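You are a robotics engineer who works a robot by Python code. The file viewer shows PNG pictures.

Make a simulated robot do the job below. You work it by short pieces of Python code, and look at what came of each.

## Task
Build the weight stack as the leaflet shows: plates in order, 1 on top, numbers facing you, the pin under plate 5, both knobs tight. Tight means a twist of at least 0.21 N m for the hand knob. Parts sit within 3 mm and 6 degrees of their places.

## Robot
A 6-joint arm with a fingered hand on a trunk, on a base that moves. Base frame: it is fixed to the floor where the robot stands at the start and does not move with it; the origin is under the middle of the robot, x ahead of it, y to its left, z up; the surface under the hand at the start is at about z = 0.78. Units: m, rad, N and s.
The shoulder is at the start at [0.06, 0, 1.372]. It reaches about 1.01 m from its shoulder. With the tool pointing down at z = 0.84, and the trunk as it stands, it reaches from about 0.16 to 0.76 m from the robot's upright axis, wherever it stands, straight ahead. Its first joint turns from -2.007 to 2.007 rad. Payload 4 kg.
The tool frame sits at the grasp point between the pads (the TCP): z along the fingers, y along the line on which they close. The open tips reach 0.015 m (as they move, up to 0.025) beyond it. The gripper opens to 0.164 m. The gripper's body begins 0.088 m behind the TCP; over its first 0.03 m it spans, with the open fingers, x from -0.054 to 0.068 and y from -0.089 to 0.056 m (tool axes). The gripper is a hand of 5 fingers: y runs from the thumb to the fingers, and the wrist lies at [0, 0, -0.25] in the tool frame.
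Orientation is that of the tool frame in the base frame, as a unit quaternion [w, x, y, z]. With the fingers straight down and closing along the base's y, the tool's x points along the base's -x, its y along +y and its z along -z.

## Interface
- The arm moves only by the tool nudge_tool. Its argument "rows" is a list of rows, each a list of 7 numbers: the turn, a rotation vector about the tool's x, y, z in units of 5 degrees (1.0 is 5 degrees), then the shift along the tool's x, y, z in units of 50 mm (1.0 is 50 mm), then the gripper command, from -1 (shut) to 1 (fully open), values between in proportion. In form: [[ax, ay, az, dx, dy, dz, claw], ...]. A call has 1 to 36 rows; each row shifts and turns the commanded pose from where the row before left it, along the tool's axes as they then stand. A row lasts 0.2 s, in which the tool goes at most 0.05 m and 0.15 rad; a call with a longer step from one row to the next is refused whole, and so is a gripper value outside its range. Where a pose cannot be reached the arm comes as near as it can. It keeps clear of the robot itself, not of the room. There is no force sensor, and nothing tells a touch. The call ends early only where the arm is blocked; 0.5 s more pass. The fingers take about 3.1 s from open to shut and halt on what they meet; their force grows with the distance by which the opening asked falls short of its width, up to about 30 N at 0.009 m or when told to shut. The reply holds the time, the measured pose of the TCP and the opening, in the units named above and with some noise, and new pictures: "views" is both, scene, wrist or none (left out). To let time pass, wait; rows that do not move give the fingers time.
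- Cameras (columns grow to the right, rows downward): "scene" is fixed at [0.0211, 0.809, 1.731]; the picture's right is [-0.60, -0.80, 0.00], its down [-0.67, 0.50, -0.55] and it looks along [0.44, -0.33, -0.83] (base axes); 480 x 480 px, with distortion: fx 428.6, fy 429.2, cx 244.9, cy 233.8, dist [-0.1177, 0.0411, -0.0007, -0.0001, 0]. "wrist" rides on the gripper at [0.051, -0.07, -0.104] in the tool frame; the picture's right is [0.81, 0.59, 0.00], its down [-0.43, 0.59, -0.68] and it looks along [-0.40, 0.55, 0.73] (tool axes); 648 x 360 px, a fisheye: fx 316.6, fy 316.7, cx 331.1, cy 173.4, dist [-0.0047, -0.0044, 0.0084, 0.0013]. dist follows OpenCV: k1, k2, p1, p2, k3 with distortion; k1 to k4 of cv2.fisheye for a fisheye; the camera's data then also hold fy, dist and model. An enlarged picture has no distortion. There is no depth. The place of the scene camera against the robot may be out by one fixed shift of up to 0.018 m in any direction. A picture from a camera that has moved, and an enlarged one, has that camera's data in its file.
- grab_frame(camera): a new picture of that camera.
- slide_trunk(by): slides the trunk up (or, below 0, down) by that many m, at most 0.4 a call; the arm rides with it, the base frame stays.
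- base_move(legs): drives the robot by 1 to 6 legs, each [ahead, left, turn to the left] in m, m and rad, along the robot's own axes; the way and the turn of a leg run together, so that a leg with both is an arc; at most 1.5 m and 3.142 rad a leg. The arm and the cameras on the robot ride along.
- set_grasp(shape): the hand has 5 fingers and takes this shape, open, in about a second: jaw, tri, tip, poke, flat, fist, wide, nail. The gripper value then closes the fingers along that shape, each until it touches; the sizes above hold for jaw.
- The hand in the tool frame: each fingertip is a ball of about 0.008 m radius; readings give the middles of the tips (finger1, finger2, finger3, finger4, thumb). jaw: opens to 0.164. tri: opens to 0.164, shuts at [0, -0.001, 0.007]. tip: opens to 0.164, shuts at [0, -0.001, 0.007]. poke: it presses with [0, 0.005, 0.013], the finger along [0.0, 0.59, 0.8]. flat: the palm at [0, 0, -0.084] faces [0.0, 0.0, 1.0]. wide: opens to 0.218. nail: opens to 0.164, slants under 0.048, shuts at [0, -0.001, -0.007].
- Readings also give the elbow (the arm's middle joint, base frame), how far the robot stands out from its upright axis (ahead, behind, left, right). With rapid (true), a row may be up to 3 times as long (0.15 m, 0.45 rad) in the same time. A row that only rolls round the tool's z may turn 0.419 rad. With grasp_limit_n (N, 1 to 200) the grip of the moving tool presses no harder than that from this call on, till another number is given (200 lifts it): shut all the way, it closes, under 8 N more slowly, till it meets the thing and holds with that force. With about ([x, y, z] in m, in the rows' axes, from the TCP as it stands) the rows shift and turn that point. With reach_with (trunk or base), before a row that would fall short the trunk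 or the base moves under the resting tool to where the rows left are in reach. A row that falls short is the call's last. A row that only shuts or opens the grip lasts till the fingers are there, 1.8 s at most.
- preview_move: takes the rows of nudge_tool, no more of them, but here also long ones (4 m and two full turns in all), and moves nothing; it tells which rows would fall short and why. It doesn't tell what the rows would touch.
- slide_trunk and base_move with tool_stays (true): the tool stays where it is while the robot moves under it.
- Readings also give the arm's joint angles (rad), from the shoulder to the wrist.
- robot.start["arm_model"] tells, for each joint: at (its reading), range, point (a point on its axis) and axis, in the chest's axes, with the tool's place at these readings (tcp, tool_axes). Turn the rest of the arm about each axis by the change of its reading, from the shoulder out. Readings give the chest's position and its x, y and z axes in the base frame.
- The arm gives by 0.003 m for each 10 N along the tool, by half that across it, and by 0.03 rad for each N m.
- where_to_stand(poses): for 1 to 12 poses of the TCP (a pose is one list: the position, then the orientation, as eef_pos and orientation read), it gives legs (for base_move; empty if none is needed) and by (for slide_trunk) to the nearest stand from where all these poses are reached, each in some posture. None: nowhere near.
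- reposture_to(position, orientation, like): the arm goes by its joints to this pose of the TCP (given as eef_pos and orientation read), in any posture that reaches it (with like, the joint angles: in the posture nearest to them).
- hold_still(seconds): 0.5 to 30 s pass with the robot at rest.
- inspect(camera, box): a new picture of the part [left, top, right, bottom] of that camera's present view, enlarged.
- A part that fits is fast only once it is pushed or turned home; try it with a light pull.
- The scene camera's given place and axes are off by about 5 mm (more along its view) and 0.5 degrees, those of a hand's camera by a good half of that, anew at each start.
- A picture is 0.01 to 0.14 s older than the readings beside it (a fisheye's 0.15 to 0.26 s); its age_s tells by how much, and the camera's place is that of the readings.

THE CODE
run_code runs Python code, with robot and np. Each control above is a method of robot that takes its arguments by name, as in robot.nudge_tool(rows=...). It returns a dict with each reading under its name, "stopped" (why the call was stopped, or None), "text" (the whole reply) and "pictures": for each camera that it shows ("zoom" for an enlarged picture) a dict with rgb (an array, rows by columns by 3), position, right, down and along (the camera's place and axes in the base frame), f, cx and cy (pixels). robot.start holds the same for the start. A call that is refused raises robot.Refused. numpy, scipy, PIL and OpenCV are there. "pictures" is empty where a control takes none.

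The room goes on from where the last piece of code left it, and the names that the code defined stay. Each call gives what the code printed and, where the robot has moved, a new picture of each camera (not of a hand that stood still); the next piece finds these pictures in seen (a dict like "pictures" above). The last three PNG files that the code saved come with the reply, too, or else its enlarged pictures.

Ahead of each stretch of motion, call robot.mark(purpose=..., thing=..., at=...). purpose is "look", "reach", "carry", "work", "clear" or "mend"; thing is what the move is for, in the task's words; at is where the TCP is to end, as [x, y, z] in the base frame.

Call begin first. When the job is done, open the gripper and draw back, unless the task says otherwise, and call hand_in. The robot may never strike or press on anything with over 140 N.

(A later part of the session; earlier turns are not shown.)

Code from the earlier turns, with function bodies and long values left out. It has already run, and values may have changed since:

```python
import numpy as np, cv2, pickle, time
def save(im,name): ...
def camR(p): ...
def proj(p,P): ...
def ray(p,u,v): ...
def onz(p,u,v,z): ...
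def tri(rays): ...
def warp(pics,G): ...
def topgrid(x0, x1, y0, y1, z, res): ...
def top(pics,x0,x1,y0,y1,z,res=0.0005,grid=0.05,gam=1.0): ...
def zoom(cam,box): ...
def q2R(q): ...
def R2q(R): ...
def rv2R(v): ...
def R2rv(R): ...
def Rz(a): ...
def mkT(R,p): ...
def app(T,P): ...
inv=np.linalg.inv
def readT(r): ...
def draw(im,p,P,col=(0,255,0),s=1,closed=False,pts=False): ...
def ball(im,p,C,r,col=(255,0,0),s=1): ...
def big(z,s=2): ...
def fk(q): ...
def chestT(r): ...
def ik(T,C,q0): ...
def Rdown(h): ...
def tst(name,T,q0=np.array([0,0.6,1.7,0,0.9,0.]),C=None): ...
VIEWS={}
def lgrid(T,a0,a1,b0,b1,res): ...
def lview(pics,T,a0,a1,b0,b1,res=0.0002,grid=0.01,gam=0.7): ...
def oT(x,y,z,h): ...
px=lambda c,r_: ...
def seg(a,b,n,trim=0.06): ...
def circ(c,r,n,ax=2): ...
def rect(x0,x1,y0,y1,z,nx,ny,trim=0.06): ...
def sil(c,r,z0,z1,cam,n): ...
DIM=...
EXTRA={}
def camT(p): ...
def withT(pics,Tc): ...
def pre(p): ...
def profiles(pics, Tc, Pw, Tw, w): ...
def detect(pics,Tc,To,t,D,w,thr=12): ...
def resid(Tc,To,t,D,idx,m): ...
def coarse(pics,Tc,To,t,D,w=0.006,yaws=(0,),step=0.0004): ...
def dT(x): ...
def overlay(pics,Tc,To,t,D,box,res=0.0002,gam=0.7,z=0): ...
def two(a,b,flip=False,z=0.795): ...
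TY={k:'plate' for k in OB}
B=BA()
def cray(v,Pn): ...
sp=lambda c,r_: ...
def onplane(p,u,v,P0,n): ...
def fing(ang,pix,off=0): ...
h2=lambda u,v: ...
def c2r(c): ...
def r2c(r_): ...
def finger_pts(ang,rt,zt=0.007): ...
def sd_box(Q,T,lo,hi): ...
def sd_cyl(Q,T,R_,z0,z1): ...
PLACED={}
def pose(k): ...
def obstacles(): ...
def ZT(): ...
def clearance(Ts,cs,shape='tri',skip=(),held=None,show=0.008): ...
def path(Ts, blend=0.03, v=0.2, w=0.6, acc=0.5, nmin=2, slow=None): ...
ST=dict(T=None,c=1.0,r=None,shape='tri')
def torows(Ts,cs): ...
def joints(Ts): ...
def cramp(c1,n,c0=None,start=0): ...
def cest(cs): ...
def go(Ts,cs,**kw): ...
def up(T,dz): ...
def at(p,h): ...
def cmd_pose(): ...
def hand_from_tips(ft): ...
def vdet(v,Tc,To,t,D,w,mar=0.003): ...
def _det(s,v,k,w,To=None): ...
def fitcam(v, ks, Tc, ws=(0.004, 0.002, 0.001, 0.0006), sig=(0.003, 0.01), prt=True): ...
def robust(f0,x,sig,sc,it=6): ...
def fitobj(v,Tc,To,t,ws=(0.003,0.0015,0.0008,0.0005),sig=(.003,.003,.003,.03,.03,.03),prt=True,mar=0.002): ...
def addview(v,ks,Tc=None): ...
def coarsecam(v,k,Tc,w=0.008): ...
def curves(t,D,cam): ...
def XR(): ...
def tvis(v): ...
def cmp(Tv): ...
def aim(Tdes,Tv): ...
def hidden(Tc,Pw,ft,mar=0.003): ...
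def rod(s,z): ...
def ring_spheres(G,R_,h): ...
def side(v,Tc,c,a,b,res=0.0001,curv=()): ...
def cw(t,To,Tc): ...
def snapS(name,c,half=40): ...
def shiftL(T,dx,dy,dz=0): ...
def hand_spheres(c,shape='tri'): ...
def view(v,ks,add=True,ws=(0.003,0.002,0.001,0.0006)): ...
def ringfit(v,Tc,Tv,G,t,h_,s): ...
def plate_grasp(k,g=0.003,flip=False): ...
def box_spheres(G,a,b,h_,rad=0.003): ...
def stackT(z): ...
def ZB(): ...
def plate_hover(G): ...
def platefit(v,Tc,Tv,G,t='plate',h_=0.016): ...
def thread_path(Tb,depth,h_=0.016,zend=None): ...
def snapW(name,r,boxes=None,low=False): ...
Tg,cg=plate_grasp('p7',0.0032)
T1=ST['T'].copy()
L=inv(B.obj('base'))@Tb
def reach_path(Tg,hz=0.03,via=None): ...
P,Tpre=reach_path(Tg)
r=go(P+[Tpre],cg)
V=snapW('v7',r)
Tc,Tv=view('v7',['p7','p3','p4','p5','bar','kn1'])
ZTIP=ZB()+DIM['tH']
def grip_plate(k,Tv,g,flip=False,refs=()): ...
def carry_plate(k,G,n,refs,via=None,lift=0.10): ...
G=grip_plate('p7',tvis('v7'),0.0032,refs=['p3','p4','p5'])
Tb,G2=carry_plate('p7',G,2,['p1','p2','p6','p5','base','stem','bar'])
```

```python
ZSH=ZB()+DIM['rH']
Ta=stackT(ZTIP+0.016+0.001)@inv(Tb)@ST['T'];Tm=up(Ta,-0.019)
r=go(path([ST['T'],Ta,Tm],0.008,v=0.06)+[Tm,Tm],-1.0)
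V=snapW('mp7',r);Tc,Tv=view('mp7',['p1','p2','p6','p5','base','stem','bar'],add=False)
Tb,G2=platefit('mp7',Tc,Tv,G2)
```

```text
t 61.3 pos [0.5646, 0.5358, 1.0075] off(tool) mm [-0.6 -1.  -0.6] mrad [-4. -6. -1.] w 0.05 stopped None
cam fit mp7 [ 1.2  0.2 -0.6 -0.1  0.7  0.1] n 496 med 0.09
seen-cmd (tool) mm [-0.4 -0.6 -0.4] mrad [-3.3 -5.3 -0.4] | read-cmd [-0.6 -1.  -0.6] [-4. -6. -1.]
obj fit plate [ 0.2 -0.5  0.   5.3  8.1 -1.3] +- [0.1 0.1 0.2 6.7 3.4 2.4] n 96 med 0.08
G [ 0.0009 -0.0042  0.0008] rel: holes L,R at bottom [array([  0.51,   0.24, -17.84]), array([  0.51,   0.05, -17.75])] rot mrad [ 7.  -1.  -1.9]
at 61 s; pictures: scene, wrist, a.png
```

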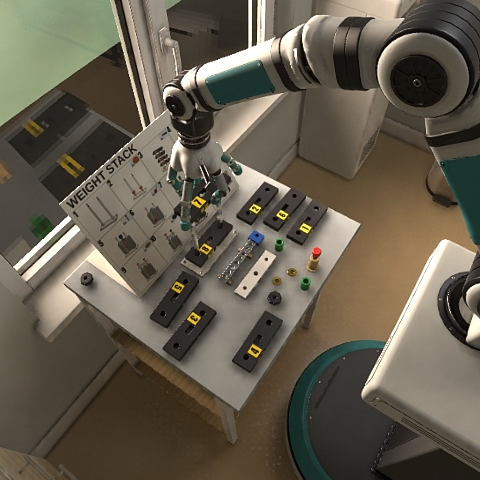

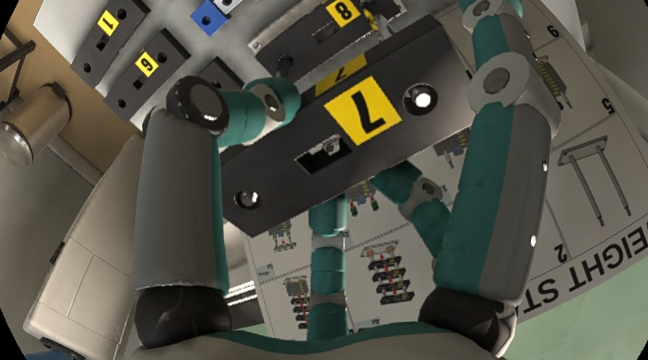

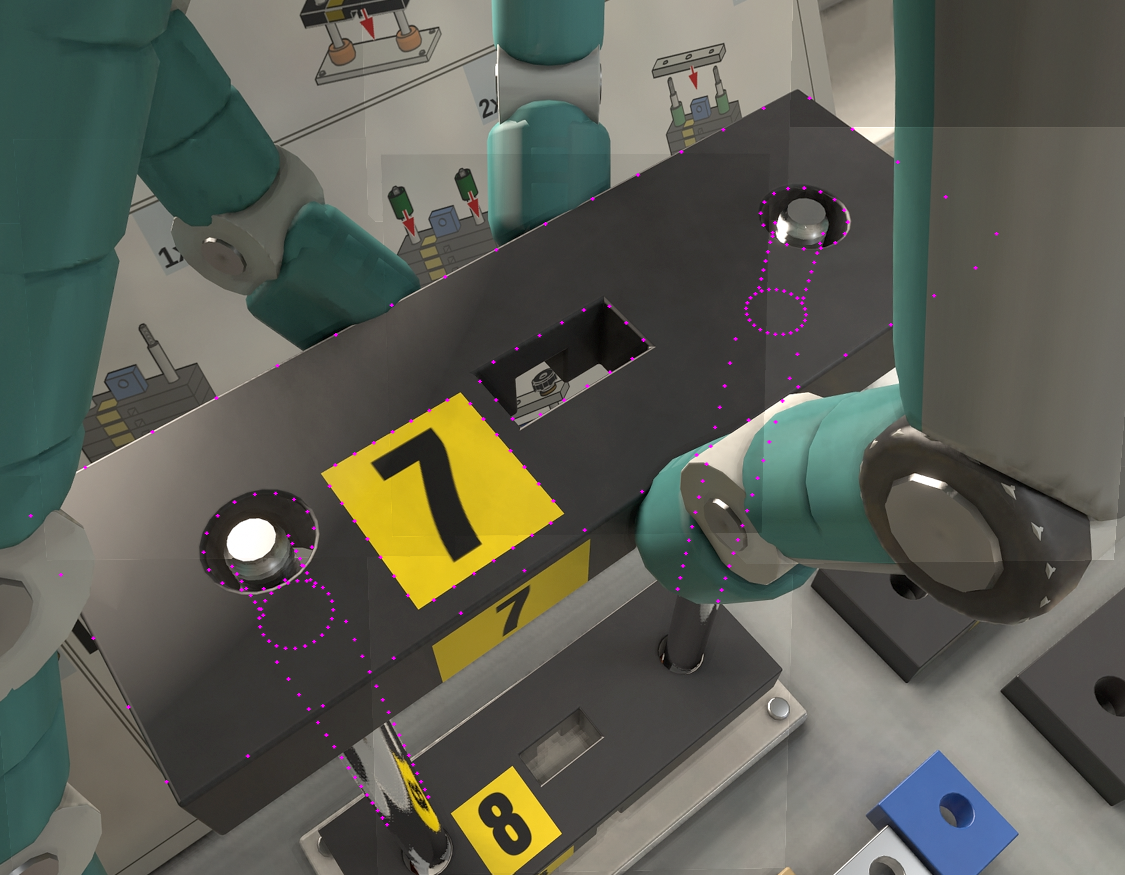

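```python
def finish_plate(k,Tb,n,cnext,refs,depth=0.065,bias=(0,0)):
    L=inv(B.obj('base'))@Tb
    Ta=shiftL(stackT(Tb[2,3]-0.002),*bias)@inv(Tb)@ST['T']
    zrest=ZB()+0.018+0.016*n
    Te=Ta.copy();Te[2,3]=max(ZTIP-depth,Ta[2,3]-(Tb[2,3]-0.002-zrest)+0.0005)
    P=path([ST['T'],Ta,Te],0.003,v=0.1,slow=[(0.001,0.012,0.035)]+([(-0.008,0,0.03)] if Te[2,3]>ZTIP-depth else []))
    r=go(P,-1.0)
    T1=Te.copy();T1[2,3]=ZTIP+0.04
    robot.mark(purpose='clear',thing='plate '+k[1],at=[float(a) for a in T1[:3,3]])
    r=go([ST['T']],cnext)
    V=snapW('r'+k,r);Tc,Tv=view('r'+k,refs,add=False)
    Tb=fitobj('r'+k,Tc,stackT(zrest),'plate');L=inv(B.obj('base'))@Tb;print('rests at',(L[:3,3]*1000).round(2),(R2rv(L[:3,:3])*1000).round(1),'expected z',18+16*n)
    save(side('r'+k,Tc,Tb[:3,3],0.09,0.07,res=0.00025,curv=[cw('plate',Tb,Tc)]),'b.png')
    assert abs(Tb[2,3]-zrest)<0.0025
    PLACED[k]=Tb.copy()
def reach_plate(k,g,refs,flip=False,via=None):
    Tg,cg=plate_grasp(k,g,flip)
    P,Tpre=reach_path(Tg,via=via)
    clearance(P,[cg]*len(P),show=0.010)
    robot.mark(purpose='reach',thing='plate '+k[1],at=[float(a) for a in Tg[:3,3]])
    r=go(P+[Tpre,Tpre],cg)
    V=snapW('v'+k,r);Tc,Tv=view('v'+k,refs)
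    save(overlay(V['pics'],Tc,B.obj(k),'plate',B.D(),(-.1,.1,-.08,.08),0.0003),'a.png')
    return Tv
Tg,cg=plate_grasp('p6',0.0032)
for s_ in('tri','held'): clearance([Tg],[cg],s_,show=0.012)
finish_plate('p7',Tb,2,cg,['p1','p2','p6','stem'])
Tv=reach_plate('p6',0.0032,['p6','p2','p1','stem','sl1'])
```

```text
clear: table/f2 1.8@0, table/f3 1.8@0, table/th 1.8@0, p6/f2 1.9@0, p6/f3 1.9@0, p6/th 1.9@0, sl1/f1 2.4@0, p2/f2 4.0@0, p1/th 4.3@0, p2/f3 6.0@0 (1 rows)
clear: table/f2 1.8@0, table/f3 1.8@0, table/th 1.8@0, p6/f2 1.9@0, p6/f3 1.9@0, p6/th 1.9@0, table/f1 3.3@0, table/f4 3.3@0, p2/f2 4.0@0, p1/th 4.3@0, p2/f3 6.0@0, p6/f1 7.7@0, p6/f4 7.7@0 (1 rows)
t 62.9 pos [0.5643, 0.5367, 0.9429] off(tool) mm [-0.2 -0.9  0.5] mrad [-4. -4.  1.] w 0.0503 stopped None
t 64.4 pos [0.5648, 0.5362, 0.9431] off(tool) mm [-0.9 -0.6  0.2] mrad [-5. -1.  2.] w 0.0605 stopped None
cam fit rp7 [ 0.6 -0.5 -0.2 -1.8  0.5 -0.7] n 354 med 0.09
seen-cmd (tool) mm [-0.4  0.7  0.2] mrad [-4.1 -0.5  1.1] | read-cmd [-0.9 -0.6  0.2] [-5. -1.  2.]
obj fit plate [-0.7 -1.2  0.5 -8.2 -1.5  2. ] +- [ 0.1  0.2  0.5 10.9 10.6  3.8] n 81 med 0.09
rests at [-0.72 -1.23 50.5 ] [-8.2 -1.5  2. ] expected z 50
clear: all over 10 mm (14 rows)
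t 68.3 pos [0.541, 0.3059, 0.8265] off(tool) mm [-0.6 -0.3 -0.1] mrad [ 4. -1. -3.] w 0.0605 stopped None
cam fit vp6 [-1.8 -0.7  0.5 -1.4 -0.5  0.2] n 237 med 0.09
seen-cmd (tool) mm [-1.3 -0.6 -0.3] mrad [ 5.  -1.4 -5. ] | read-cmd [-0.6 -0.3 -0.1] [ 4. -1. -3.]
at 68 s; pictures: scene, wrist, b.png, a.png
```

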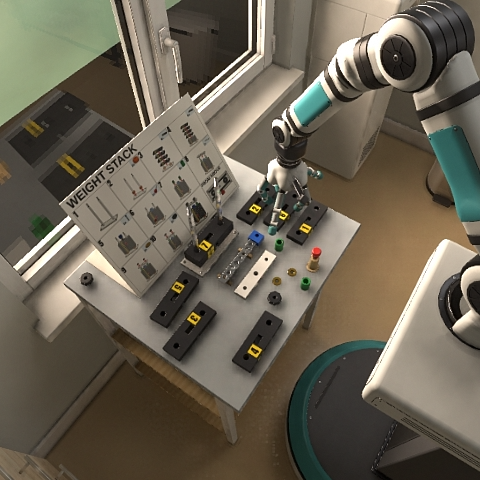

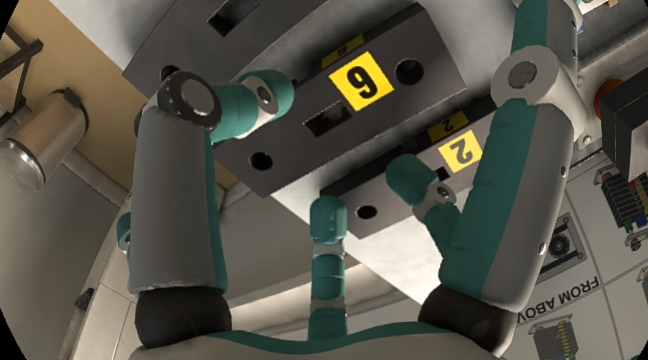

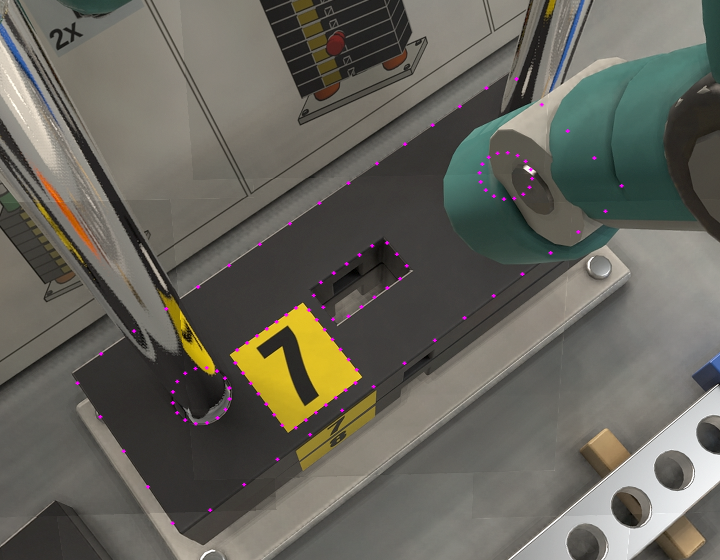

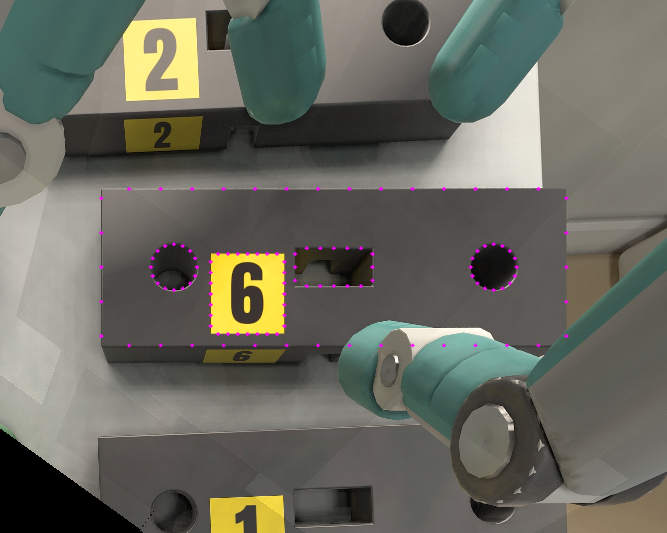

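```python
print(ST['r']['fingertips'])
Tg,cg=plate_grasp('p6',0.0032)
for a,dx,dy in [(0,0,0),(2,0.002,0.0005),(2.5,0.002,0.0008),(3,0.002,0.001),(2.5,0.003,0.001)]:
    T=Tg@mkT(Rz(np.radians(a)),[-dx,dy,0]);print(a,dx,dy);clearance([T],[cg],skip=('table',),show=0.012)
```

```text
[[0.1118, -0.0351, -0.0096], [0.0227, 0.03, 0.0073], [-0.022, 0.031, 0.0073], [-0.1138, -0.0376, -0.0104], [0.0003, -0.0378, 0.0061]]
0 0 0
clear: p6/f2 1.9@0, p6/f3 1.9@0, p6/th 1.9@0, sl1/f1 2.3@0, p2/f2 3.9@0, p1/th 4.2@0, p2/f3 5.9@0 (1 rows)
2 0.002 0.0005
clear: p6/th 1.4@0, p6/f3 1.6@0, p2/f2 2.8@0, p6/f2 3.1@0, p1/th 4.7@0, p2/f3 6.3@0, sl1/f1 6.7@0, head/f1 10.7@0 (1 rows)
2.5 0.002 0.0008
clear: p6/th 1.0@0, p6/f3 1.6@0, p2/f2 2.3@0, p6/f2 3.6@0, p1/th 5.0@0, p2/f3 6.2@0, sl1/f1 8.0@0, head/f1 9.6@0 (1 rows)
3 0.002 0.001
clear: p6/th 0.8@0, p6/f3 1.6@0, p2/f2 1.9@0, p6/f2 4.0@0, p1/th 5.2@0, p2/f3 6.3@0, head/f1 8.6@0, sl1/f1 9.2@0 (1 rows)
2.5 0.003 0.001
clear: p6/th 0.8@0, p6/f3 1.8@0, p2/f2 2.1@0, p6/f2 3.8@0, p1/th 5.2@0, p2/f3 6.1@0, sl1/f1 8.1@0, head/f1 9.7@0 (1 rows)
at 68 s; pictures: none, as the robot has not moved
```

```python
def grip_plate(k,Tv,g,flip=False,refs=(),adj=np.eye(4)):
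    Tg,cg=plate_grasp(k,g,flip);Tg=Tg@adj
    Tgc=Tg.copy()
    if Tv is not None: Tgc[:2,3]=aim(Tg,Tv)[:2,3]
    Tgc[:2,3]=0.6*Tgc[:2,3]+0.4*Tg[:2,3]
    r=go(path([ST['T'],up(Tgc,0.019),Tgc],0.006,v=0.08),ST['c'])
    r=go([ST['T']],-1.0);print(r['fingertips'])
    V=snapW('g'+k,r);Tc,Tv=view('g'+k,list(refs),add=False)
    Tb=fitobj('g'+k,Tc,B.obj(k),'plate');G=inv(Tv)@Tb;print('G',G[:3,3],(1000*R2rv(G[:3,:3]@np.diag([-1,1,-1]))).round(1))
    assert 0.045<r['gripper_width']<0.056 and abs(G[2,3])<0.004
    return G
def carry_plate(k,G,n,refs,via=None,lift=0.10,turn=None,run=True):
    G=G.copy();G[1,3]-=0.0008
    Tm=stackT(ZTIP+0.016-0.017)@inv(G);Th=up(Tm,0.042)
    d=app(inv(B.obj('base')),ST['T'][:3,3]);u=np.array([d[0],d[1]]);u=u/np.linalg.norm(u)
    T1=up(ST['T'],lift);T2=shiftL(Th,*(via if via is not None else 0.085*u),0.0)
    W=[ST['T'],T1,T2,Th,Tm] if turn is None else [ST['T']]+turn+[Th,Tm]
    P=path(W,0.03,acc=0.4,slow=[(-0.05,0,0.05)])
    PLACED[k]=stackT(ZB()+0.018+0.016*n)
    hs=box_spheres(G,.07,.0235,.016);m=max(i for i,T in enumerate(P) if (T@G)[2,3]>ZTIP+0.02)
    clearance(P[:m+1],[r2c(0.033)]*(m+1),'held',held=hs,show=0.008)
    print('last rows',[(app(inv(B.obj('base'))@T@G,[0,0,-0.016-DIM['tH']])*1000).round(1).tolist() for T in P[-6:]])
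    if not run: joints(P);return
    robot.mark(purpose='carry',thing='plate '+k[1],at=[float(a) for a in (Th[0,3],Th[1,3],max(ZTIP-0.065,ZB()+0.018+0.016*n))])
    r=go(P+[Tm,Tm],-1.0)
    V=snapW('h'+k,r);Tc,Tv=view('h'+k,refs,add=False)
    return platefit('h'+k,Tc,Tv,G)
G=grip_plate('p6',Tv,0.0032,refs=['p2','p1','stem'],adj=mkT(Rz(np.radians(2)),[-0.0012,0.0002,0]))
carry_plate('p6',G,3,[],run=False)
```

```text
t 69.4 pos [0.5419, 0.3049, 0.7979] off(tool) mm [-1.5 -0.6 -1.4] mrad [-7.  8. -7.] w 0.0605 stopped None
t 70.9 pos [0.5426, 0.3058, 0.7968] off(tool) mm [-0.8  0.3 -0.3] mrad [-3.  2. -7.] w 0.0503 stopped None
[[0.1044, -0.0339, -0.0027], [0.0133, 0.0226, 0.0047], [-0.0126, 0.023, 0.0051], [-0.104, -0.0341, -0.0039], [0.0005, -0.0347, 0.0053]]
cam fit gp6 [ 0.8 -0.2 -1.4  1.  -0.2  0.3] n 110 med 0.11
seen-cmd (tool) mm [-0.8  1.1  0.6] mrad [-0.8  3.3 -7.7] | read-cmd [-0.8  0.3 -0.3] [-3.  2. -7.]
obj fit plate [ 0.   0.  -0.   5.3  1.9  2.6] +- [0.1 0.1 0.2 6.  3.  2.3] n 95 med 0.06
G [ 0.0011 -0.0053  0.0002] [ -4.5  -1.3 -29.7]
clear: all over 8 mm (14 rows)
last rows [[6.2, -2.7, 23.4], [1.6, -0.7, 18.6], [0.0, -0.0, 10.5], [0.0, -0.0, 0.7], [0.0, -0.0, -9.2], [0.0, 0.0, -17.1]]
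q min [-0.03  0.45  1.57 -0.    0.51 -0.3 ] max [ 0.38  0.83  1.84 -0.    1.05  0.06] end [-0.03  0.58  1.59 -0.    0.97  0.06] err 0.0000 step 0.08
at 71 s; pictures: scene, wrist, a.png
```

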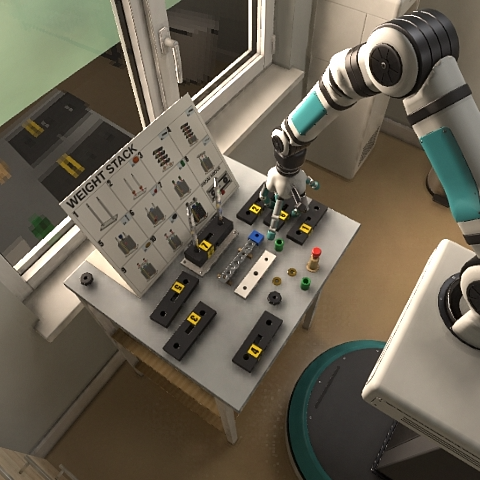

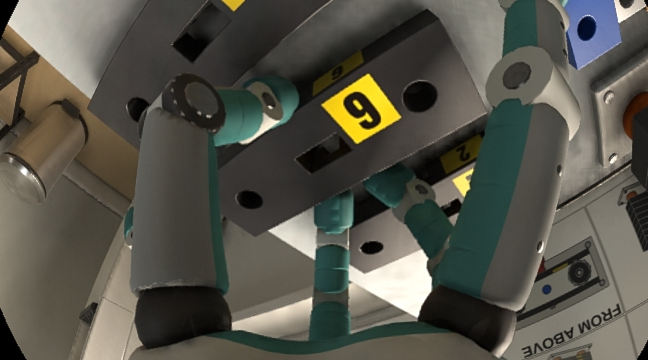

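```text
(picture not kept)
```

```python
def carry_plate(k,G,n,refs,via=None,lift=0.10,turn=None,run=True):
    G=G.copy();G[1,3]-=0.0008
    Tm=stackT(ZTIP+0.016+0.006)@inv(G);Th=up(Tm,0.018)
    d=app(inv(B.obj('base')),ST['T'][:3,3]);u=np.array([d[0],d[1]]);u=u/np.linalg.norm(u)
    T1=up(ST['T'],lift);T2=shiftL(Th,*(via if via is not None else 0.085*u),0.0)
    W=[ST['T'],T1,T2,Th,Tm] if turn is None else [ST['T']]+turn+[Th,Tm]
    P=path(W,0.035,acc=0.4,slow=[(-0.02,0,0.06)])
    PLACED[k]=stackT(ZB()+0.018+0.016*n)
    clearance(P,[r2c(0.033)]*len(P),'held',held=box_spheres(G,.07,.0235,.016),show=0.008)
    if not run: joints(P);return
    robot.mark(purpose='carry',thing='plate '+k[1],at=[float(a) for a in (Th[0,3],Th[1,3],max(ZTIP-0.065,ZB()+0.018+0.016*n))])
    r=go(P+[Tm,Tm],-1.0)
    V=snapW('h'+k,r);Tc,Tv=view('h'+k,refs,add=False)
    return platefit('h'+k,Tc,Tv,G)
Tb,G2=carry_plate('p6',G,3,['p1','p2','p5','base','stem','bar','sl1'])
```

```text
clear: tipL/held 5.9@13, tipR/held 5.9@13 (14 rows)
t 74.7 pos [0.5671, 0.5379, 1.0307] off(tool) mm [ 0.9  0.8 -0.2] mrad [-2. -8. -1.] w 0.0487 stopped None
cam fit hp6 [-0.7 -0.4 -1.3 -2.2  0.3 -0.1] n 428 med 0.08
seen-cmd (tool) mm [ 1.1  0.8 -0.2] mrad [-4.7 -7.5  0.4] | read-cmd [ 0.9  0.8 -0.2] [-2. -8. -1.]
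obj fit plate [  0.1  -0.6  -1.5  10.   -5.5 -10.6] +- [0.1 0.1 0.2 6.9 3.4 2.3] n 97 med 0.08
G [ 0.001  -0.0067  0.0017] rel: holes L,R at bottom [array([-0.79,  0.97,  3.93]), array([-0.81, -0.1 ,  5.19])] rot mrad [ 14.5 -13.2 -11. ]
at 75 s; pictures: scene, wrist, a.png
```

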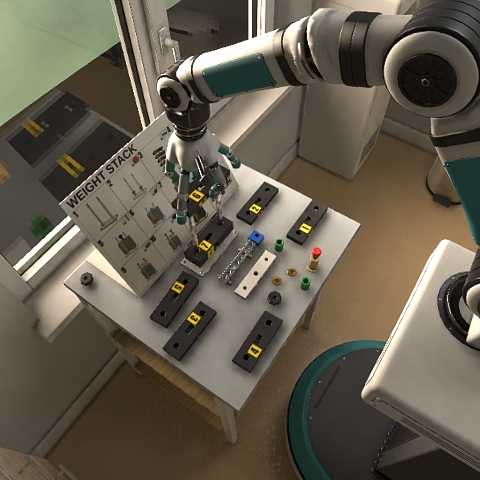

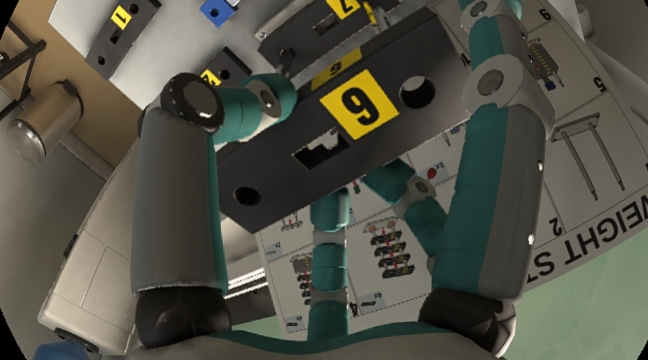

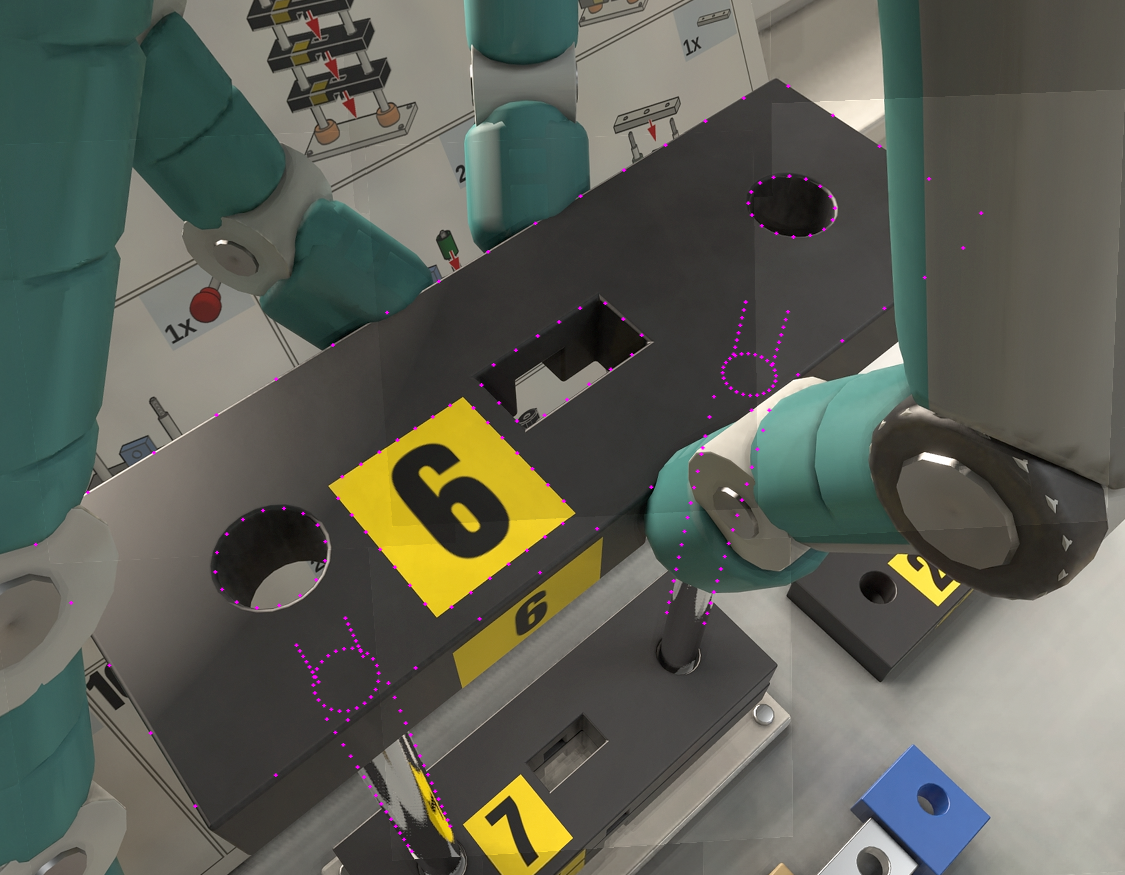

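```python
def plate_grasp(k,g=0.003,flip=False,phi=0,dx=0):
    # phi: hand turned clockwise (seen from above) against the plate
    To=B.obj(k);h=B.p['o_'+k][2]+(np.pi if flip else 0)
    s=np.sin(np.radians(54)-abs(phi));c=np.cos(phi);rt=(0.047+0.016+2*g)/(s+c)
    T=at([To[0,3],To[1,3],ZT()+0.0168],h)@mkT(np.eye(3),[-dx,(c-s)*rt/2,0])@mkT(Rz(phi),[0,0,0]);return T,r2c(rt)
for flip,phi,dx in [(False,0,0),(True,0,0),(True,4,0),(True,6,0),(True,8,0),(True,8,-0.002),(True,10,0)]:
    T,c=plate_grasp('p5',0.004,flip,np.radians(phi),dx);print(flip,phi,dx,round(c,3))
    for s_ in('tri','held'): clearance([T],[c],s_,skip=('table','p5'),show=0.012)
```

```text
False 0 0 -0.238
clear: p7/f1 -11.8@0, p8/f1 -10.9@0, p6/f1 -2.7@0, bu2/f1 1.7@0, p3/f3 8.6@0, rodL/f1 9.5@0, tipL/f1 11.5@0 (1 rows)
clear: base/f1 -4.1@0, p8/f1 0.3@0, p7/f1 4.1@0, p3/f3 8.6@0, bu2/f1 8.9@0, p6/f1 9.7@0 (1 rows)
True 0 0 -0.238
clear: p7/f4 0.4@0, p6/f4 2.1@0, p8/f4 3.3@0, p3/f1 9.5@0, p3/th 10.5@0 (1 rows)
clear: base/f4 -3.9@0, p8/f4 1.7@0, p7/f4 3.3@0, p6/f4 8.8@0, p3/th 10.5@0 (1 rows)
True 4 0 -0.213
clear: p7/f4 6.0@0, p6/f4 7.6@0, p8/f4 8.5@0, p3/th 10.3@0 (1 rows)
clear: base/f4 -0.3@0, p8/f4 7.0@0, p7/f4 7.7@0, p3/th 10.3@0 (1 rows)
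True 6 0 -0.199
clear: p7/f4 8.7@0, p3/th 10.2@0, p6/f4 10.4@0, p8/f4 11.0@0 (1 rows)
clear: base/f4 2.0@0, p8/f4 9.7@0, p7/f4 10.1@0, p3/th 10.2@0 (1 rows)
True 8 0 -0.182
clear: p3/th 10.1@0, sup0/f4 10.7@0, p7/f4 11.5@0 (1 rows)
clear: base/f4 4.4@0, p3/th 10.1@0 (1 rows)
True 8 -0.002 -0.182
clear: p3/th 10.0@0, sup0/f4 10.6@0 (1 rows)
clear: base/f4 4.5@0, p3/th 10.0@0 (1 rows)
True 10 0 -0.164
clear: sup0/f4 9.0@0, p3/th 10.0@0, stem/f4 10.7@0 (1 rows)
clear: base/f4 6.8@0, p3/th 10.0@0 (1 rows)
at 75 s; pictures: none, as the robot has not moved
```

```python
def safe_depth(Ta,c=r2c(0.033),mar=0.003):
    O=obstacles();S,N=hand_spheres(c,'held')
    for depth in np.arange(0.072,0.04,-0.001):
        T=Ta.copy();T[2,3]=ZTIP-depth;Q=app(T,S[:,:3])
        if min((sd_cyl(Q,*O[k][1:])-S[:,3]).min() for k in('tipL','tipR'))>=mar: return depth
    return 0.04
def finish_plate(k,Tb,n,cnext,refs,bias=(0,0.0003)):
    Ta=shiftL(stackT(Tb[2,3]-0.002),*bias)@inv(Tb)@ST['T']
    depth=safe_depth(Ta);zrest=ZB()+0.018+0.016*n;d0=Tb[2,3]-0.016-ZSH
    Te=Ta.copy();Te[2,3]=max(ZTIP-depth,Ta[2,3]-(Tb[2,3]-0.002-zrest)+0.0005);print('depth',depth,'left to slide',Tb[2,3]-0.002-zrest-(Ta[2,3]-Te[2,3]))
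    P=path([ST['T'],Ta,Te],0.003,v=0.1,slow=[(0.0,0.006,0.04),(d0-0.003,d0+0.007,0.035)]+([(-0.008,0,0.03)] if Te[2,3]>ZTIP-depth else []))
    r=go(P,-1.0)
    T1=Te.copy();T1[2,3]=ZTIP+0.04
    robot.mark(purpose='clear',thing='plate '+k[1],at=[float(a) for a in T1[:3,3]])
    r=go([ST['T']],cnext)
    V=snapW('r'+k,r);Tc,Tv=view('r'+k,refs,add=False)
    Tb=fitobj('r'+k,Tc,stackT(zrest),'plate');L=inv(B.obj('base'))@Tb;print('rests at',(L[:3,3]*1000).round(2),(R2rv(L[:3,:3])*1000).round(1),'expected z',18+16*n)
    save(side('r'+k,Tc,Tb[:3,3],0.09,0.07,res=0.00025,curv=[cw('plate',Tb,Tc)]),'b.png')
    assert abs(Tb[2,3]-zrest)<0.0025
    PLACED[k]=Tb.copy()
def reach_plate(k,Tg,cg,refs,via=None,P=None):
    Tpre=up(Tg,0.03)
    if P is None: P,Tpre=reach_path(Tg,via=via)
    clearance(P,[cg]*len(P),show=0.010)
    robot.mark(purpose='reach',thing='plate '+k[1],at=[float(a) for a in Tg[:3,3]])
    r=go(P+[Tpre,Tpre],cg)
    V=snapW('v'+k,r);Tc,Tv=view('v'+k,refs)
    save(overlay(V['pics'],Tc,B.obj(k),'plate',B.D(),(-.1,.1,-.08,.08),0.0003),'a.png')
    return Tv
Tg,cg=plate_grasp('p5',0.004,True,np.radians(7),-0.002)
finish_plate('p6',Tb,3,cg,['p1','p2','stem','sl1'])
P,Tpre=reach_path(Tg,via=(-0.14,-0.035));clearance(P,[cg]*len(P),show=0.012);joints(P)
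```

```text
depth 0.05599999999999998 left to slide 0.0978390176392896
t 76.5 pos [0.5673, 0.5357, 0.9516] off(tool) mm [-0.3  0.1  0.8] mrad [-3.  1. -5.] w 0.0487 stopped None
t 78.0 pos [0.5659, 0.5359, 0.9543] off(tool) mm [ 0.4 -1.2 -1.9] mrad [-0.  2. -5.] w 0.0688 stopped None
cam fit rp6 [ 0.5 -0.1 -0.1 -3.   0.1  0.2] n 298 med 0.11
seen-cmd (tool) mm [ 0.4 -0.5 -1. ] mrad [-2.5  1.3 -5. ] | read-cmd [ 0.4 -1.2 -1.9] [-0.  2. -5.]
obj fit plate [-0.7 -1.3  0.8 -6.4  1.  -4.2] +- [ 0.1  0.2  0.5 10.8 10.1  3.6] n 83 med 0.07
rests at [-0.66 -1.25 66.81] [-6.4  1.  -4.2] expected z 66
clear: all over 12 mm (14 rows)
q min [-0.32  0.51  1.52 -0.    0.69  0.03] max [-0.02  0.93  1.61  0.02  1.06  0.36] end [-0.32  0.93  1.52 -0.    0.69  0.36] err 0.0000 step 0.08
at 78 s; pictures: scene, wrist, a.png, b.png
```

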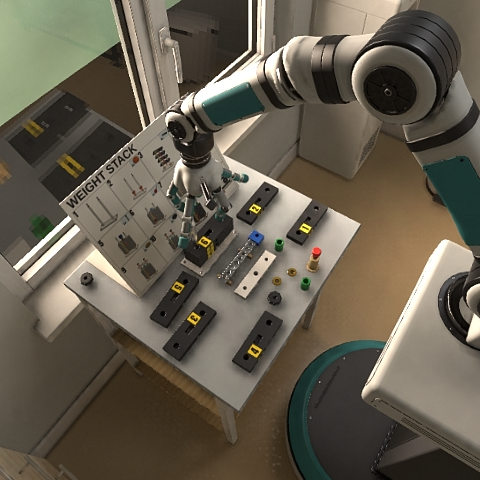

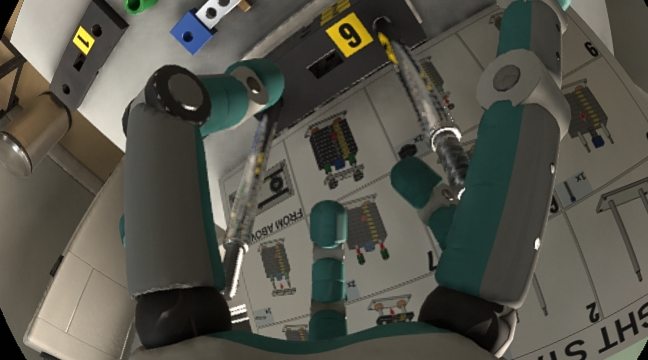

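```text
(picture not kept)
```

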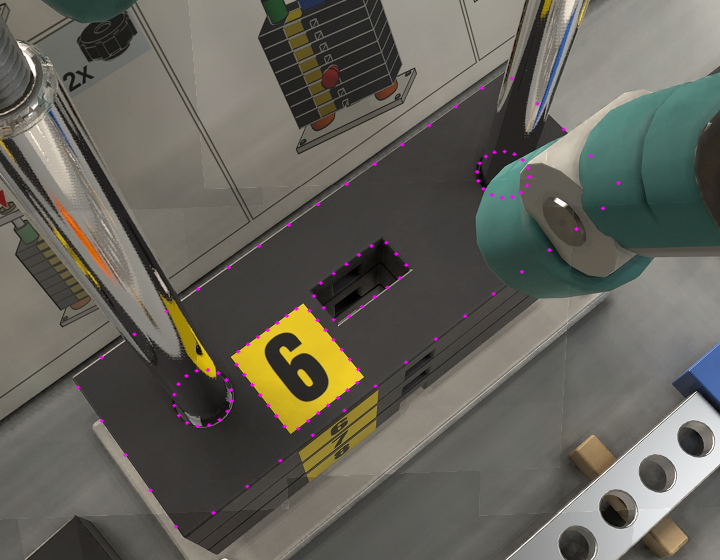

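```python
EXTRA['rodtop']=lambda D,cam:sum([sil([s*D['hs'],0],0.00585,0.13,D['rH']-0.002,cam,20) for s in(-1,1)],[])
CAMS={}
for v,refs in(('r8',['p1','p2','p6','stem']),('rp7',['p1','p2','p6','stem']),('rp6',['p1','p2','stem','sl1']),('i1',['p2','p6','base','stem']),('i2',['p2','p6','base','stem']),('h1',['p1','p2','p6','base','stem']),('h2',['p1','p2','p6','base','stem'])):
    keep=dict(PLACED);PLACED.clear()
    Tc=fitcam(v,refs,B.cam(v),ws=(0.003,0.001,0.0006),prt=False);PLACED.update(keep);CAMS[v]=Tc
    Tb_=fitobj(v,Tc,B.obj('base'),'rodtop',ws=(0.0015,0.001,0.0006),sig=(.002,.002,1e-5,1e-5,1e-5,1e-5))
Tc=CAMS['rp6'];Tbs=B.obj('base')
save(np.hstack([side('rp6',Tc,rod(s,ZSH-0.015)[:3,3],0.015,0.035,res=0.00007,curv=[cw('rodtop',Tbs,Tc)]) for s in(-1,1)]),'a.png')
```

```text
obj fit rodtop [-0.5 -0.9  0.   0.  -0.  -0. ] +- [0.1 0.1 0.  0.  0.  0. ] n 71 med 0.29
obj fit rodtop [-0.5 -0.8  0.   0.   0.  -0. ] +- [0.1 0.1 0.  0.  0.  0. ] n 68 med 0.23
obj fit rodtop [-0.6 -1.1  0.  -0.  -0.  -0. ] +- [0.1 0.1 0.  0.  0.  0. ] n 77 med 0.14
obj fit rodtop [ 0.6  0.3  0.  -0.   0.  -0. ] +- [0.1 0.1 0.  0.  0.  0. ] n 36 med 0.15
obj fit rodtop [ 1.3  1.4  0.  -0.   0.  -0. ] +- [0.6 0.8 0.  0.  0.  0. ] n 33 med 0.27
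obj fit rodtop [-0.3 -0.   0.   0.  -0.  -0. ] +- [0.1 0.1 0.  0.  0.  0. ] n 63 med 0.12
obj fit rodtop [-0.8 -1.3  0.  -0.  -0.   0. ] +- [0.5 0.6 0.  0.  0.  0. ] n 37 med 0.08
at 78 s; pictures: a.png
```

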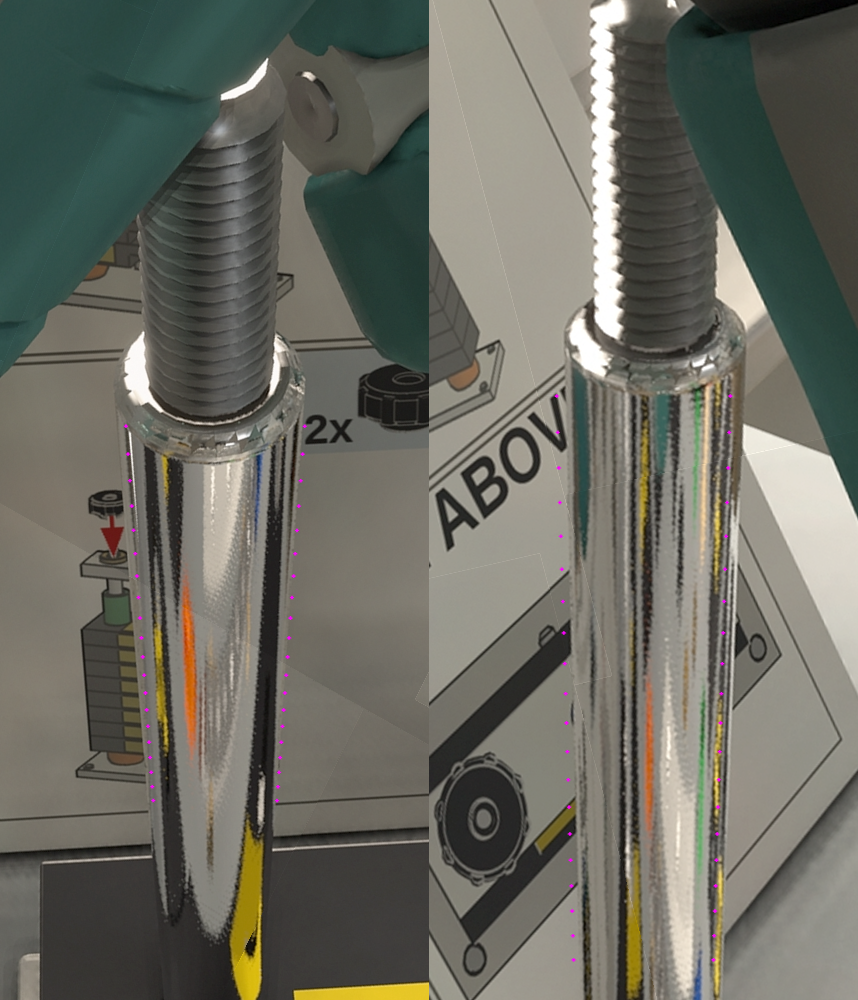

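```python
DIM.update(bx=0.0,by=0.0)
curves2=curves
def curves(t,D,cam):
    if t=='base':
        c=rect(-D['bL']+D['bx'],D['bL']+D['bx'],-D['bW']+D['by'],D['bW']+D['by'],0,14,6);return np.vstack([a for a,b in c]),np.vstack([b for a,b in c])
    return curves2(t,D,cam)
USES['base']=['bL','bW','bx','by'];B.add('d_bx',0,0.001);B.add('d_by',0,0.001)
TY['rodtop']='rodtop';ALIAS['rodtop']='base';USES['rodtop']=['hs']
for v,refs in(('r8',['p1','p2','p6','stem']),('rp7',['p1','p2','p6','stem']),('rp6',['p1','p2','stem','sl1'])):
    Tc=CAMS[v]
    for k in refs: B.obs[v,k]=vdet(v,Tc,B.obj(k),TY[k],B.D(),0.0006)
    B.obs[v,'rodtop']=vdet(v,Tc,B.obj('base')@mkT(np.eye(3),[-0.0005,-0.0009,0]),'rodtop',B.D(),0.0006)
for key in list(B.obs):
    if key==('h2','rods') or key==('h1','rods') or key==('h8','base'): del B.obs[key]
b0=B.obj('base').copy()
B.solve(0.0006,3);B.solve()
print((inv(b0)@B.obj('base'))[:3,3]*1000);B.rep('d_b');B.rep('d_hs');B.rep('X');B.rep('d_tH')
D=B.D()
for v in('r8','rp7','rp6','v1','S0'):
    print(v,[(k,round(1000*np.median(abs(B.res1(v,k,D))),2)) for (vv,k) in B.obs if vv==v])
HB=B.p['o_base'][2];ZTIP=ZB()+DIM['tH'];ZSH=ZB()+DIM['rH']
for v,k,n in(('r8','p8',1),('rp7','p7',2),('rp6','p6',3)):
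    Tb_=fitobj(v,B.cam(v),stackT(ZB()+0.018+0.016*n),'plate');PLACED[k]=Tb_
```

```text
[-0.3418 -0.2576 -0.0701]
d_bL [0.0795] +- [0.0001]
d_bW [0.034] +- [0.]
d_barL [0.0698] +- [0.0001]
d_barW [0.0158] +- [0.]
d_barr [0.0047] +- [0.]
d_barc [0.0061] +- [0.]
d_buT [0.0139] +- [0.]
d_bx [0.0003] +- [0.0001]
d_by [0.0007] +- [0.0001]
d_hs [0.048] +- [0.]
X [ 0.0015 -0.0019 -0.0051  0.003  -0.0007 -0.0006] +- [0.0004 0.0008 0.0009 0.0006 0.0011 0.0011]
d_tH [0.2211] +- [0.0003]
numpy/_core/fromnumeric.py:3860: RuntimeWarning: Mean of empty slice.
  return _methods._mean(a, axis=axis, dtype=dtype,
numpy/_core/_methods.py:144: RuntimeWarning: invalid value encountered in scalar divide
  ret = ret.dtype.type(ret / rcount)
r8 [('p1', np.float64(0.07)), ('p2', np.float64(nan)), ('p6', np.float64(0.07)), ('stem', np.float64(0.09)), ('rodtop', np.float64(0.31))]
rp7 [('p1', np.float64(0.07)), ('p2', np.float64(nan)), ('p6', np.float64(0.08)), ('stem', np.float64(0.1)), ('rodtop', np.float64(0.25))]
rp6 [('p1', np.float64(0.07)), ('p2', np.float64(nan)), ('stem', np.float64(0.1)), ('sl1', np.float64(0.19)), ('rodtop', np.float64(0.08))]
v1 [('p1', np.float64(0.09)), ('p2', np.float64(0.1)), ('p3', np.float64(0.08)), ('p4', np.float64(0.09)), ('p5', np.float64(0.07)), ('p6', np.float64(0.09)), ('p7', np.float64(0.14)), ('bar', np.float64(0.05)), ('base', np.float64(0.11)), ('stem', np.float64(0.24)), ('bu1', np.float64(0.05)), ('bu2', np.float64(0.05)), ('sl1', np.float64(0.15)), ('sl2', np.float64(0.14)), ('wa1', np.float64(0.11)), ('wa2', np.float64(0.12)), ('kn1', np.float64(0.12)), ('rods', np.float64(0.18)), ('tips', np.float64(0.13))]
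S0 [('p1', np.float64(0.1)), ('p2', np.float64(0.06)), ('p3', np.float64(0.09)), ('p4', np.float64(0.1)), ('p5', np.float64(0.09)), ('p6', np.float64(0.07)), ('p7', np.float64(0.12)), ('p8', np.float64(0.08)), ('bar', np.float64(0.09)), ('base', np.float64(0.08)), ('stem', np.float64(0.24)), ('bu1', np.float64(0.07)), ('bu2', np.float64(0.14)), ('sl1', np.float64(0.15)), ('sl2', np.float64(0.18)), ('wa1', np.float64(0.14)), ('wa2', np.float64(0.16)), ('kn1', np.float64(0.2)), ('kn2', np.float64(0.08)), ('rods', np.float64(0.16)), ('tips', np.float64(0.13))]
obj fit plate [ -0.6  -0.2   0.5 -10.3  -0.4  11.8] +- [ 0.1  0.2  0.5 11.6 11.   3.6] n 83 med 0.08
obj fit plate [ -0.4  -0.6   0.5 -12.7  -0.9   2. ] +- [ 0.1  0.2  0.5 10.8 10.7  3.7] n 81 med 0.10
obj fit plate [ -0.3  -0.5   0.6 -12.    2.2  -4.2] +- [ 0.1  0.2  0.5 10.8 10.1  3.6] n 83 med 0.08
at 78 s; pictures: none, as the robot has not moved
```

```python
import warnings;warnings.filterwarnings('ignore')
Tg,cg=plate_grasp('p5',0.004,True,np.radians(7),-0.002)
Tv=reach_plate('p5',Tg,cg,['p5','p3','base','stem','bar'],via=(-0.14,-0.035))
print(ST['r']['fingertips'])
snapS('Sa',app(B.obj('base'),[-0.08,-0.03,0.04]),40);save(VIEWS['Sa']['pics'][0]['rgb'],'b.png')
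```

```text
clear: all over 10 mm (14 rows)
t 81.3 pos [0.4945, 0.6884, 0.827] off(tool) mm [-1.2 -1.  -0.5] mrad [-1. -2. -0.] w 0.0676 stopped None
cam fit vp5 [ 1.7 -0.2  0.8  1.6 -0.9  1.2] n 353 med 0.13
seen-cmd (tool) mm [-0.7 -0.4  0.1] mrad [-0.1 -1.3  0.1] | read-cmd [-1.2 -1.  -0.5] [-1. -2. -0.]
[[0.1108, -0.0359, -0.0087], [0.0242, 0.0332, 0.0067], [-0.024, 0.0327, 0.0064], [-0.1127, -0.0356, -0.0103], [0.0007, -0.041, 0.0064]]
at 81 s; pictures: scene, wrist, a.png, b.png
```

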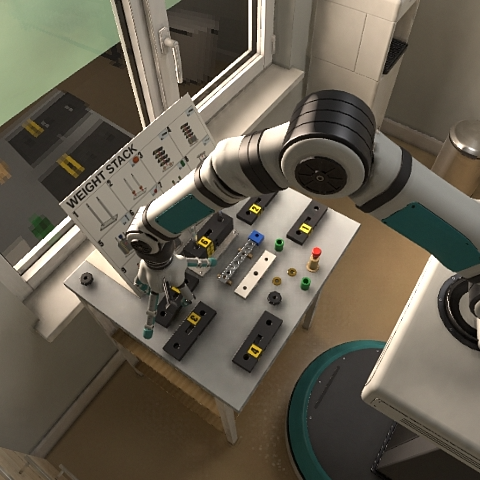

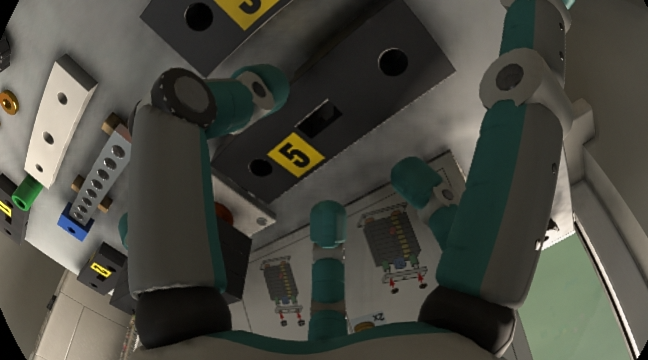

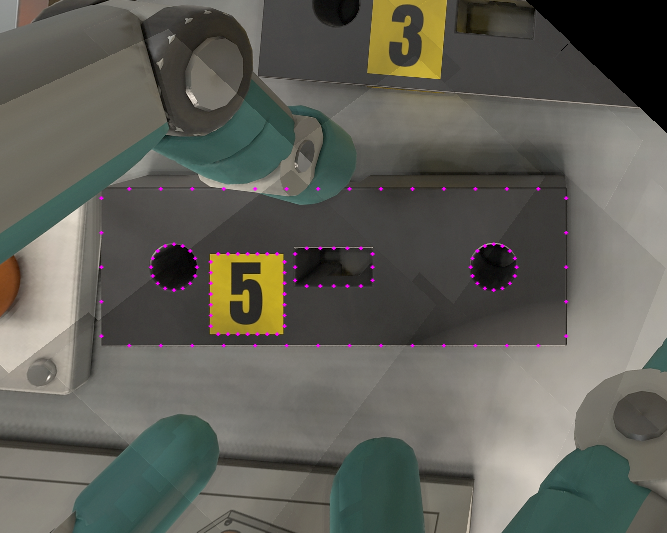

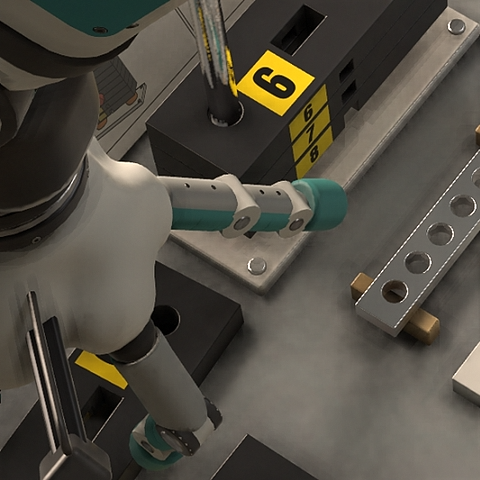

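```python
def grip_plate(k,Tv,Tg,refs=()):
    Tgc=Tg.copy();Tgc[:2,3]=0.6*aim(Tg,Tv)[:2,3]+0.4*Tg[:2,3]
    r=go(path([ST['T'],up(Tgc,0.019),Tgc],0.006,v=0.08),ST['c'])
    r=go([ST['T']],-1.0);print(r['fingertips'])
    V=snapW('g'+k,r);Tc,Tv=view('g'+k,list(refs),add=False)
    To=coarse(V['pics'],Tc,B.obj(k),'plate',B.D(),0.003,np.radians(np.arange(-8,8.1,1)))
    Tb=fitobj('g'+k,Tc,To,'plate');G=inv(Tv)@Tb;print('G',G[:3,3],(1000*R2rv(G[:3,:3]@np.diag([-1,1,-1]))).round(1))
    save(overlay(V['pics'],Tc,Tb,'plate',B.D(),(-.1,.1,-.06,.06),0.0003),'b.png')
    assert 0.045<r['gripper_width']<0.06 and abs(G[2,3])<0.004
    return G
Tg,cg=plate_grasp('p5',0.004,True,np.radians(7),-0.002)
G=grip_plate('p5',Tv,Tg,['p3','base','stem','bar'])
def atL(x,y,z,deg):
    p=app(B.obj('base'),[x,y,0]);return at([p[0],p[1],z],HB+np.radians(deg))
Tm=stackT(ZTIP+0.016+0.006)@inv(G);hend=np.degrees(np.arctan2(Tm[1,1],Tm[0,1])-HB)%360;print('end heading',hend)
```

```text
t 82.4 pos [0.4959, 0.6909, 0.7961] off(tool) mm [0.4 1.1 0.4] mrad [-1. -2.  0.] w 0.0676 stopped None
t 84.1 pos [0.4956, 0.6908, 0.7963] off(tool) mm [0.4 0.8 0.2] mrad [-2.  1.  0.] w 0.0523 stopped None
[[0.1108, -0.0359, -0.0087], [0.015, 0.0222, 0.0069], [-0.0188, 0.0267, 0.0067], [-0.1127, -0.0356, -0.0103], [-0.0007, -0.0393, 0.0063]]
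cam fit gp5 [0.4 0.3 0.2 3.  1.3 0.6] n 218 med 0.11
seen-cmd (tool) mm [-0.2  0.6 -0.4] mrad [-0.4  1.7 -0.4] | read-cmd [0.4 0.8 0.2] [-2.  1.  0.]
obj fit plate [ 0.2  0.4  0.9  0.8 -5.7  1.8] +- [0.1 0.1 0.2 6.4 3.9 2.4] n 101 med 0.09
G [-0.0025 -0.0062  0.0003] [   6.    -2.4 3018. ]
end heading 172.95893693412293
at 84 s; pictures: scene, wrist, a.png, b.png
```

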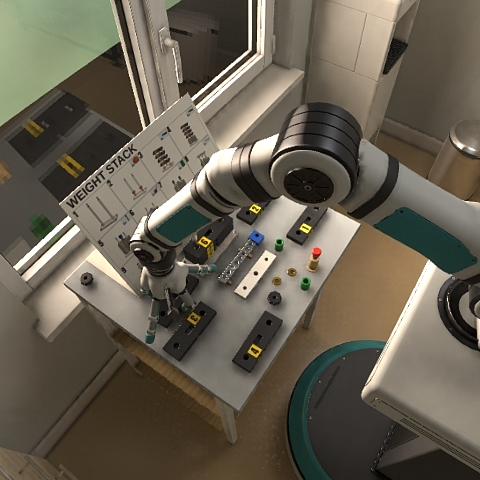

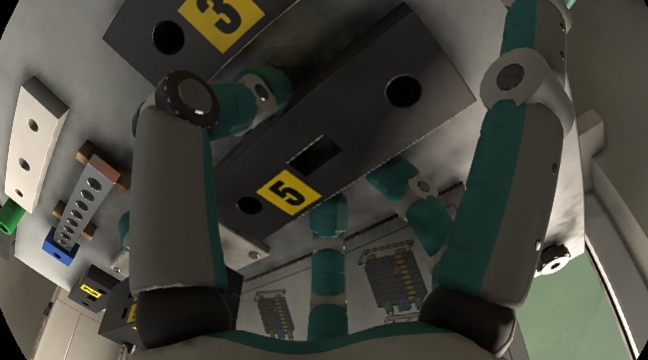

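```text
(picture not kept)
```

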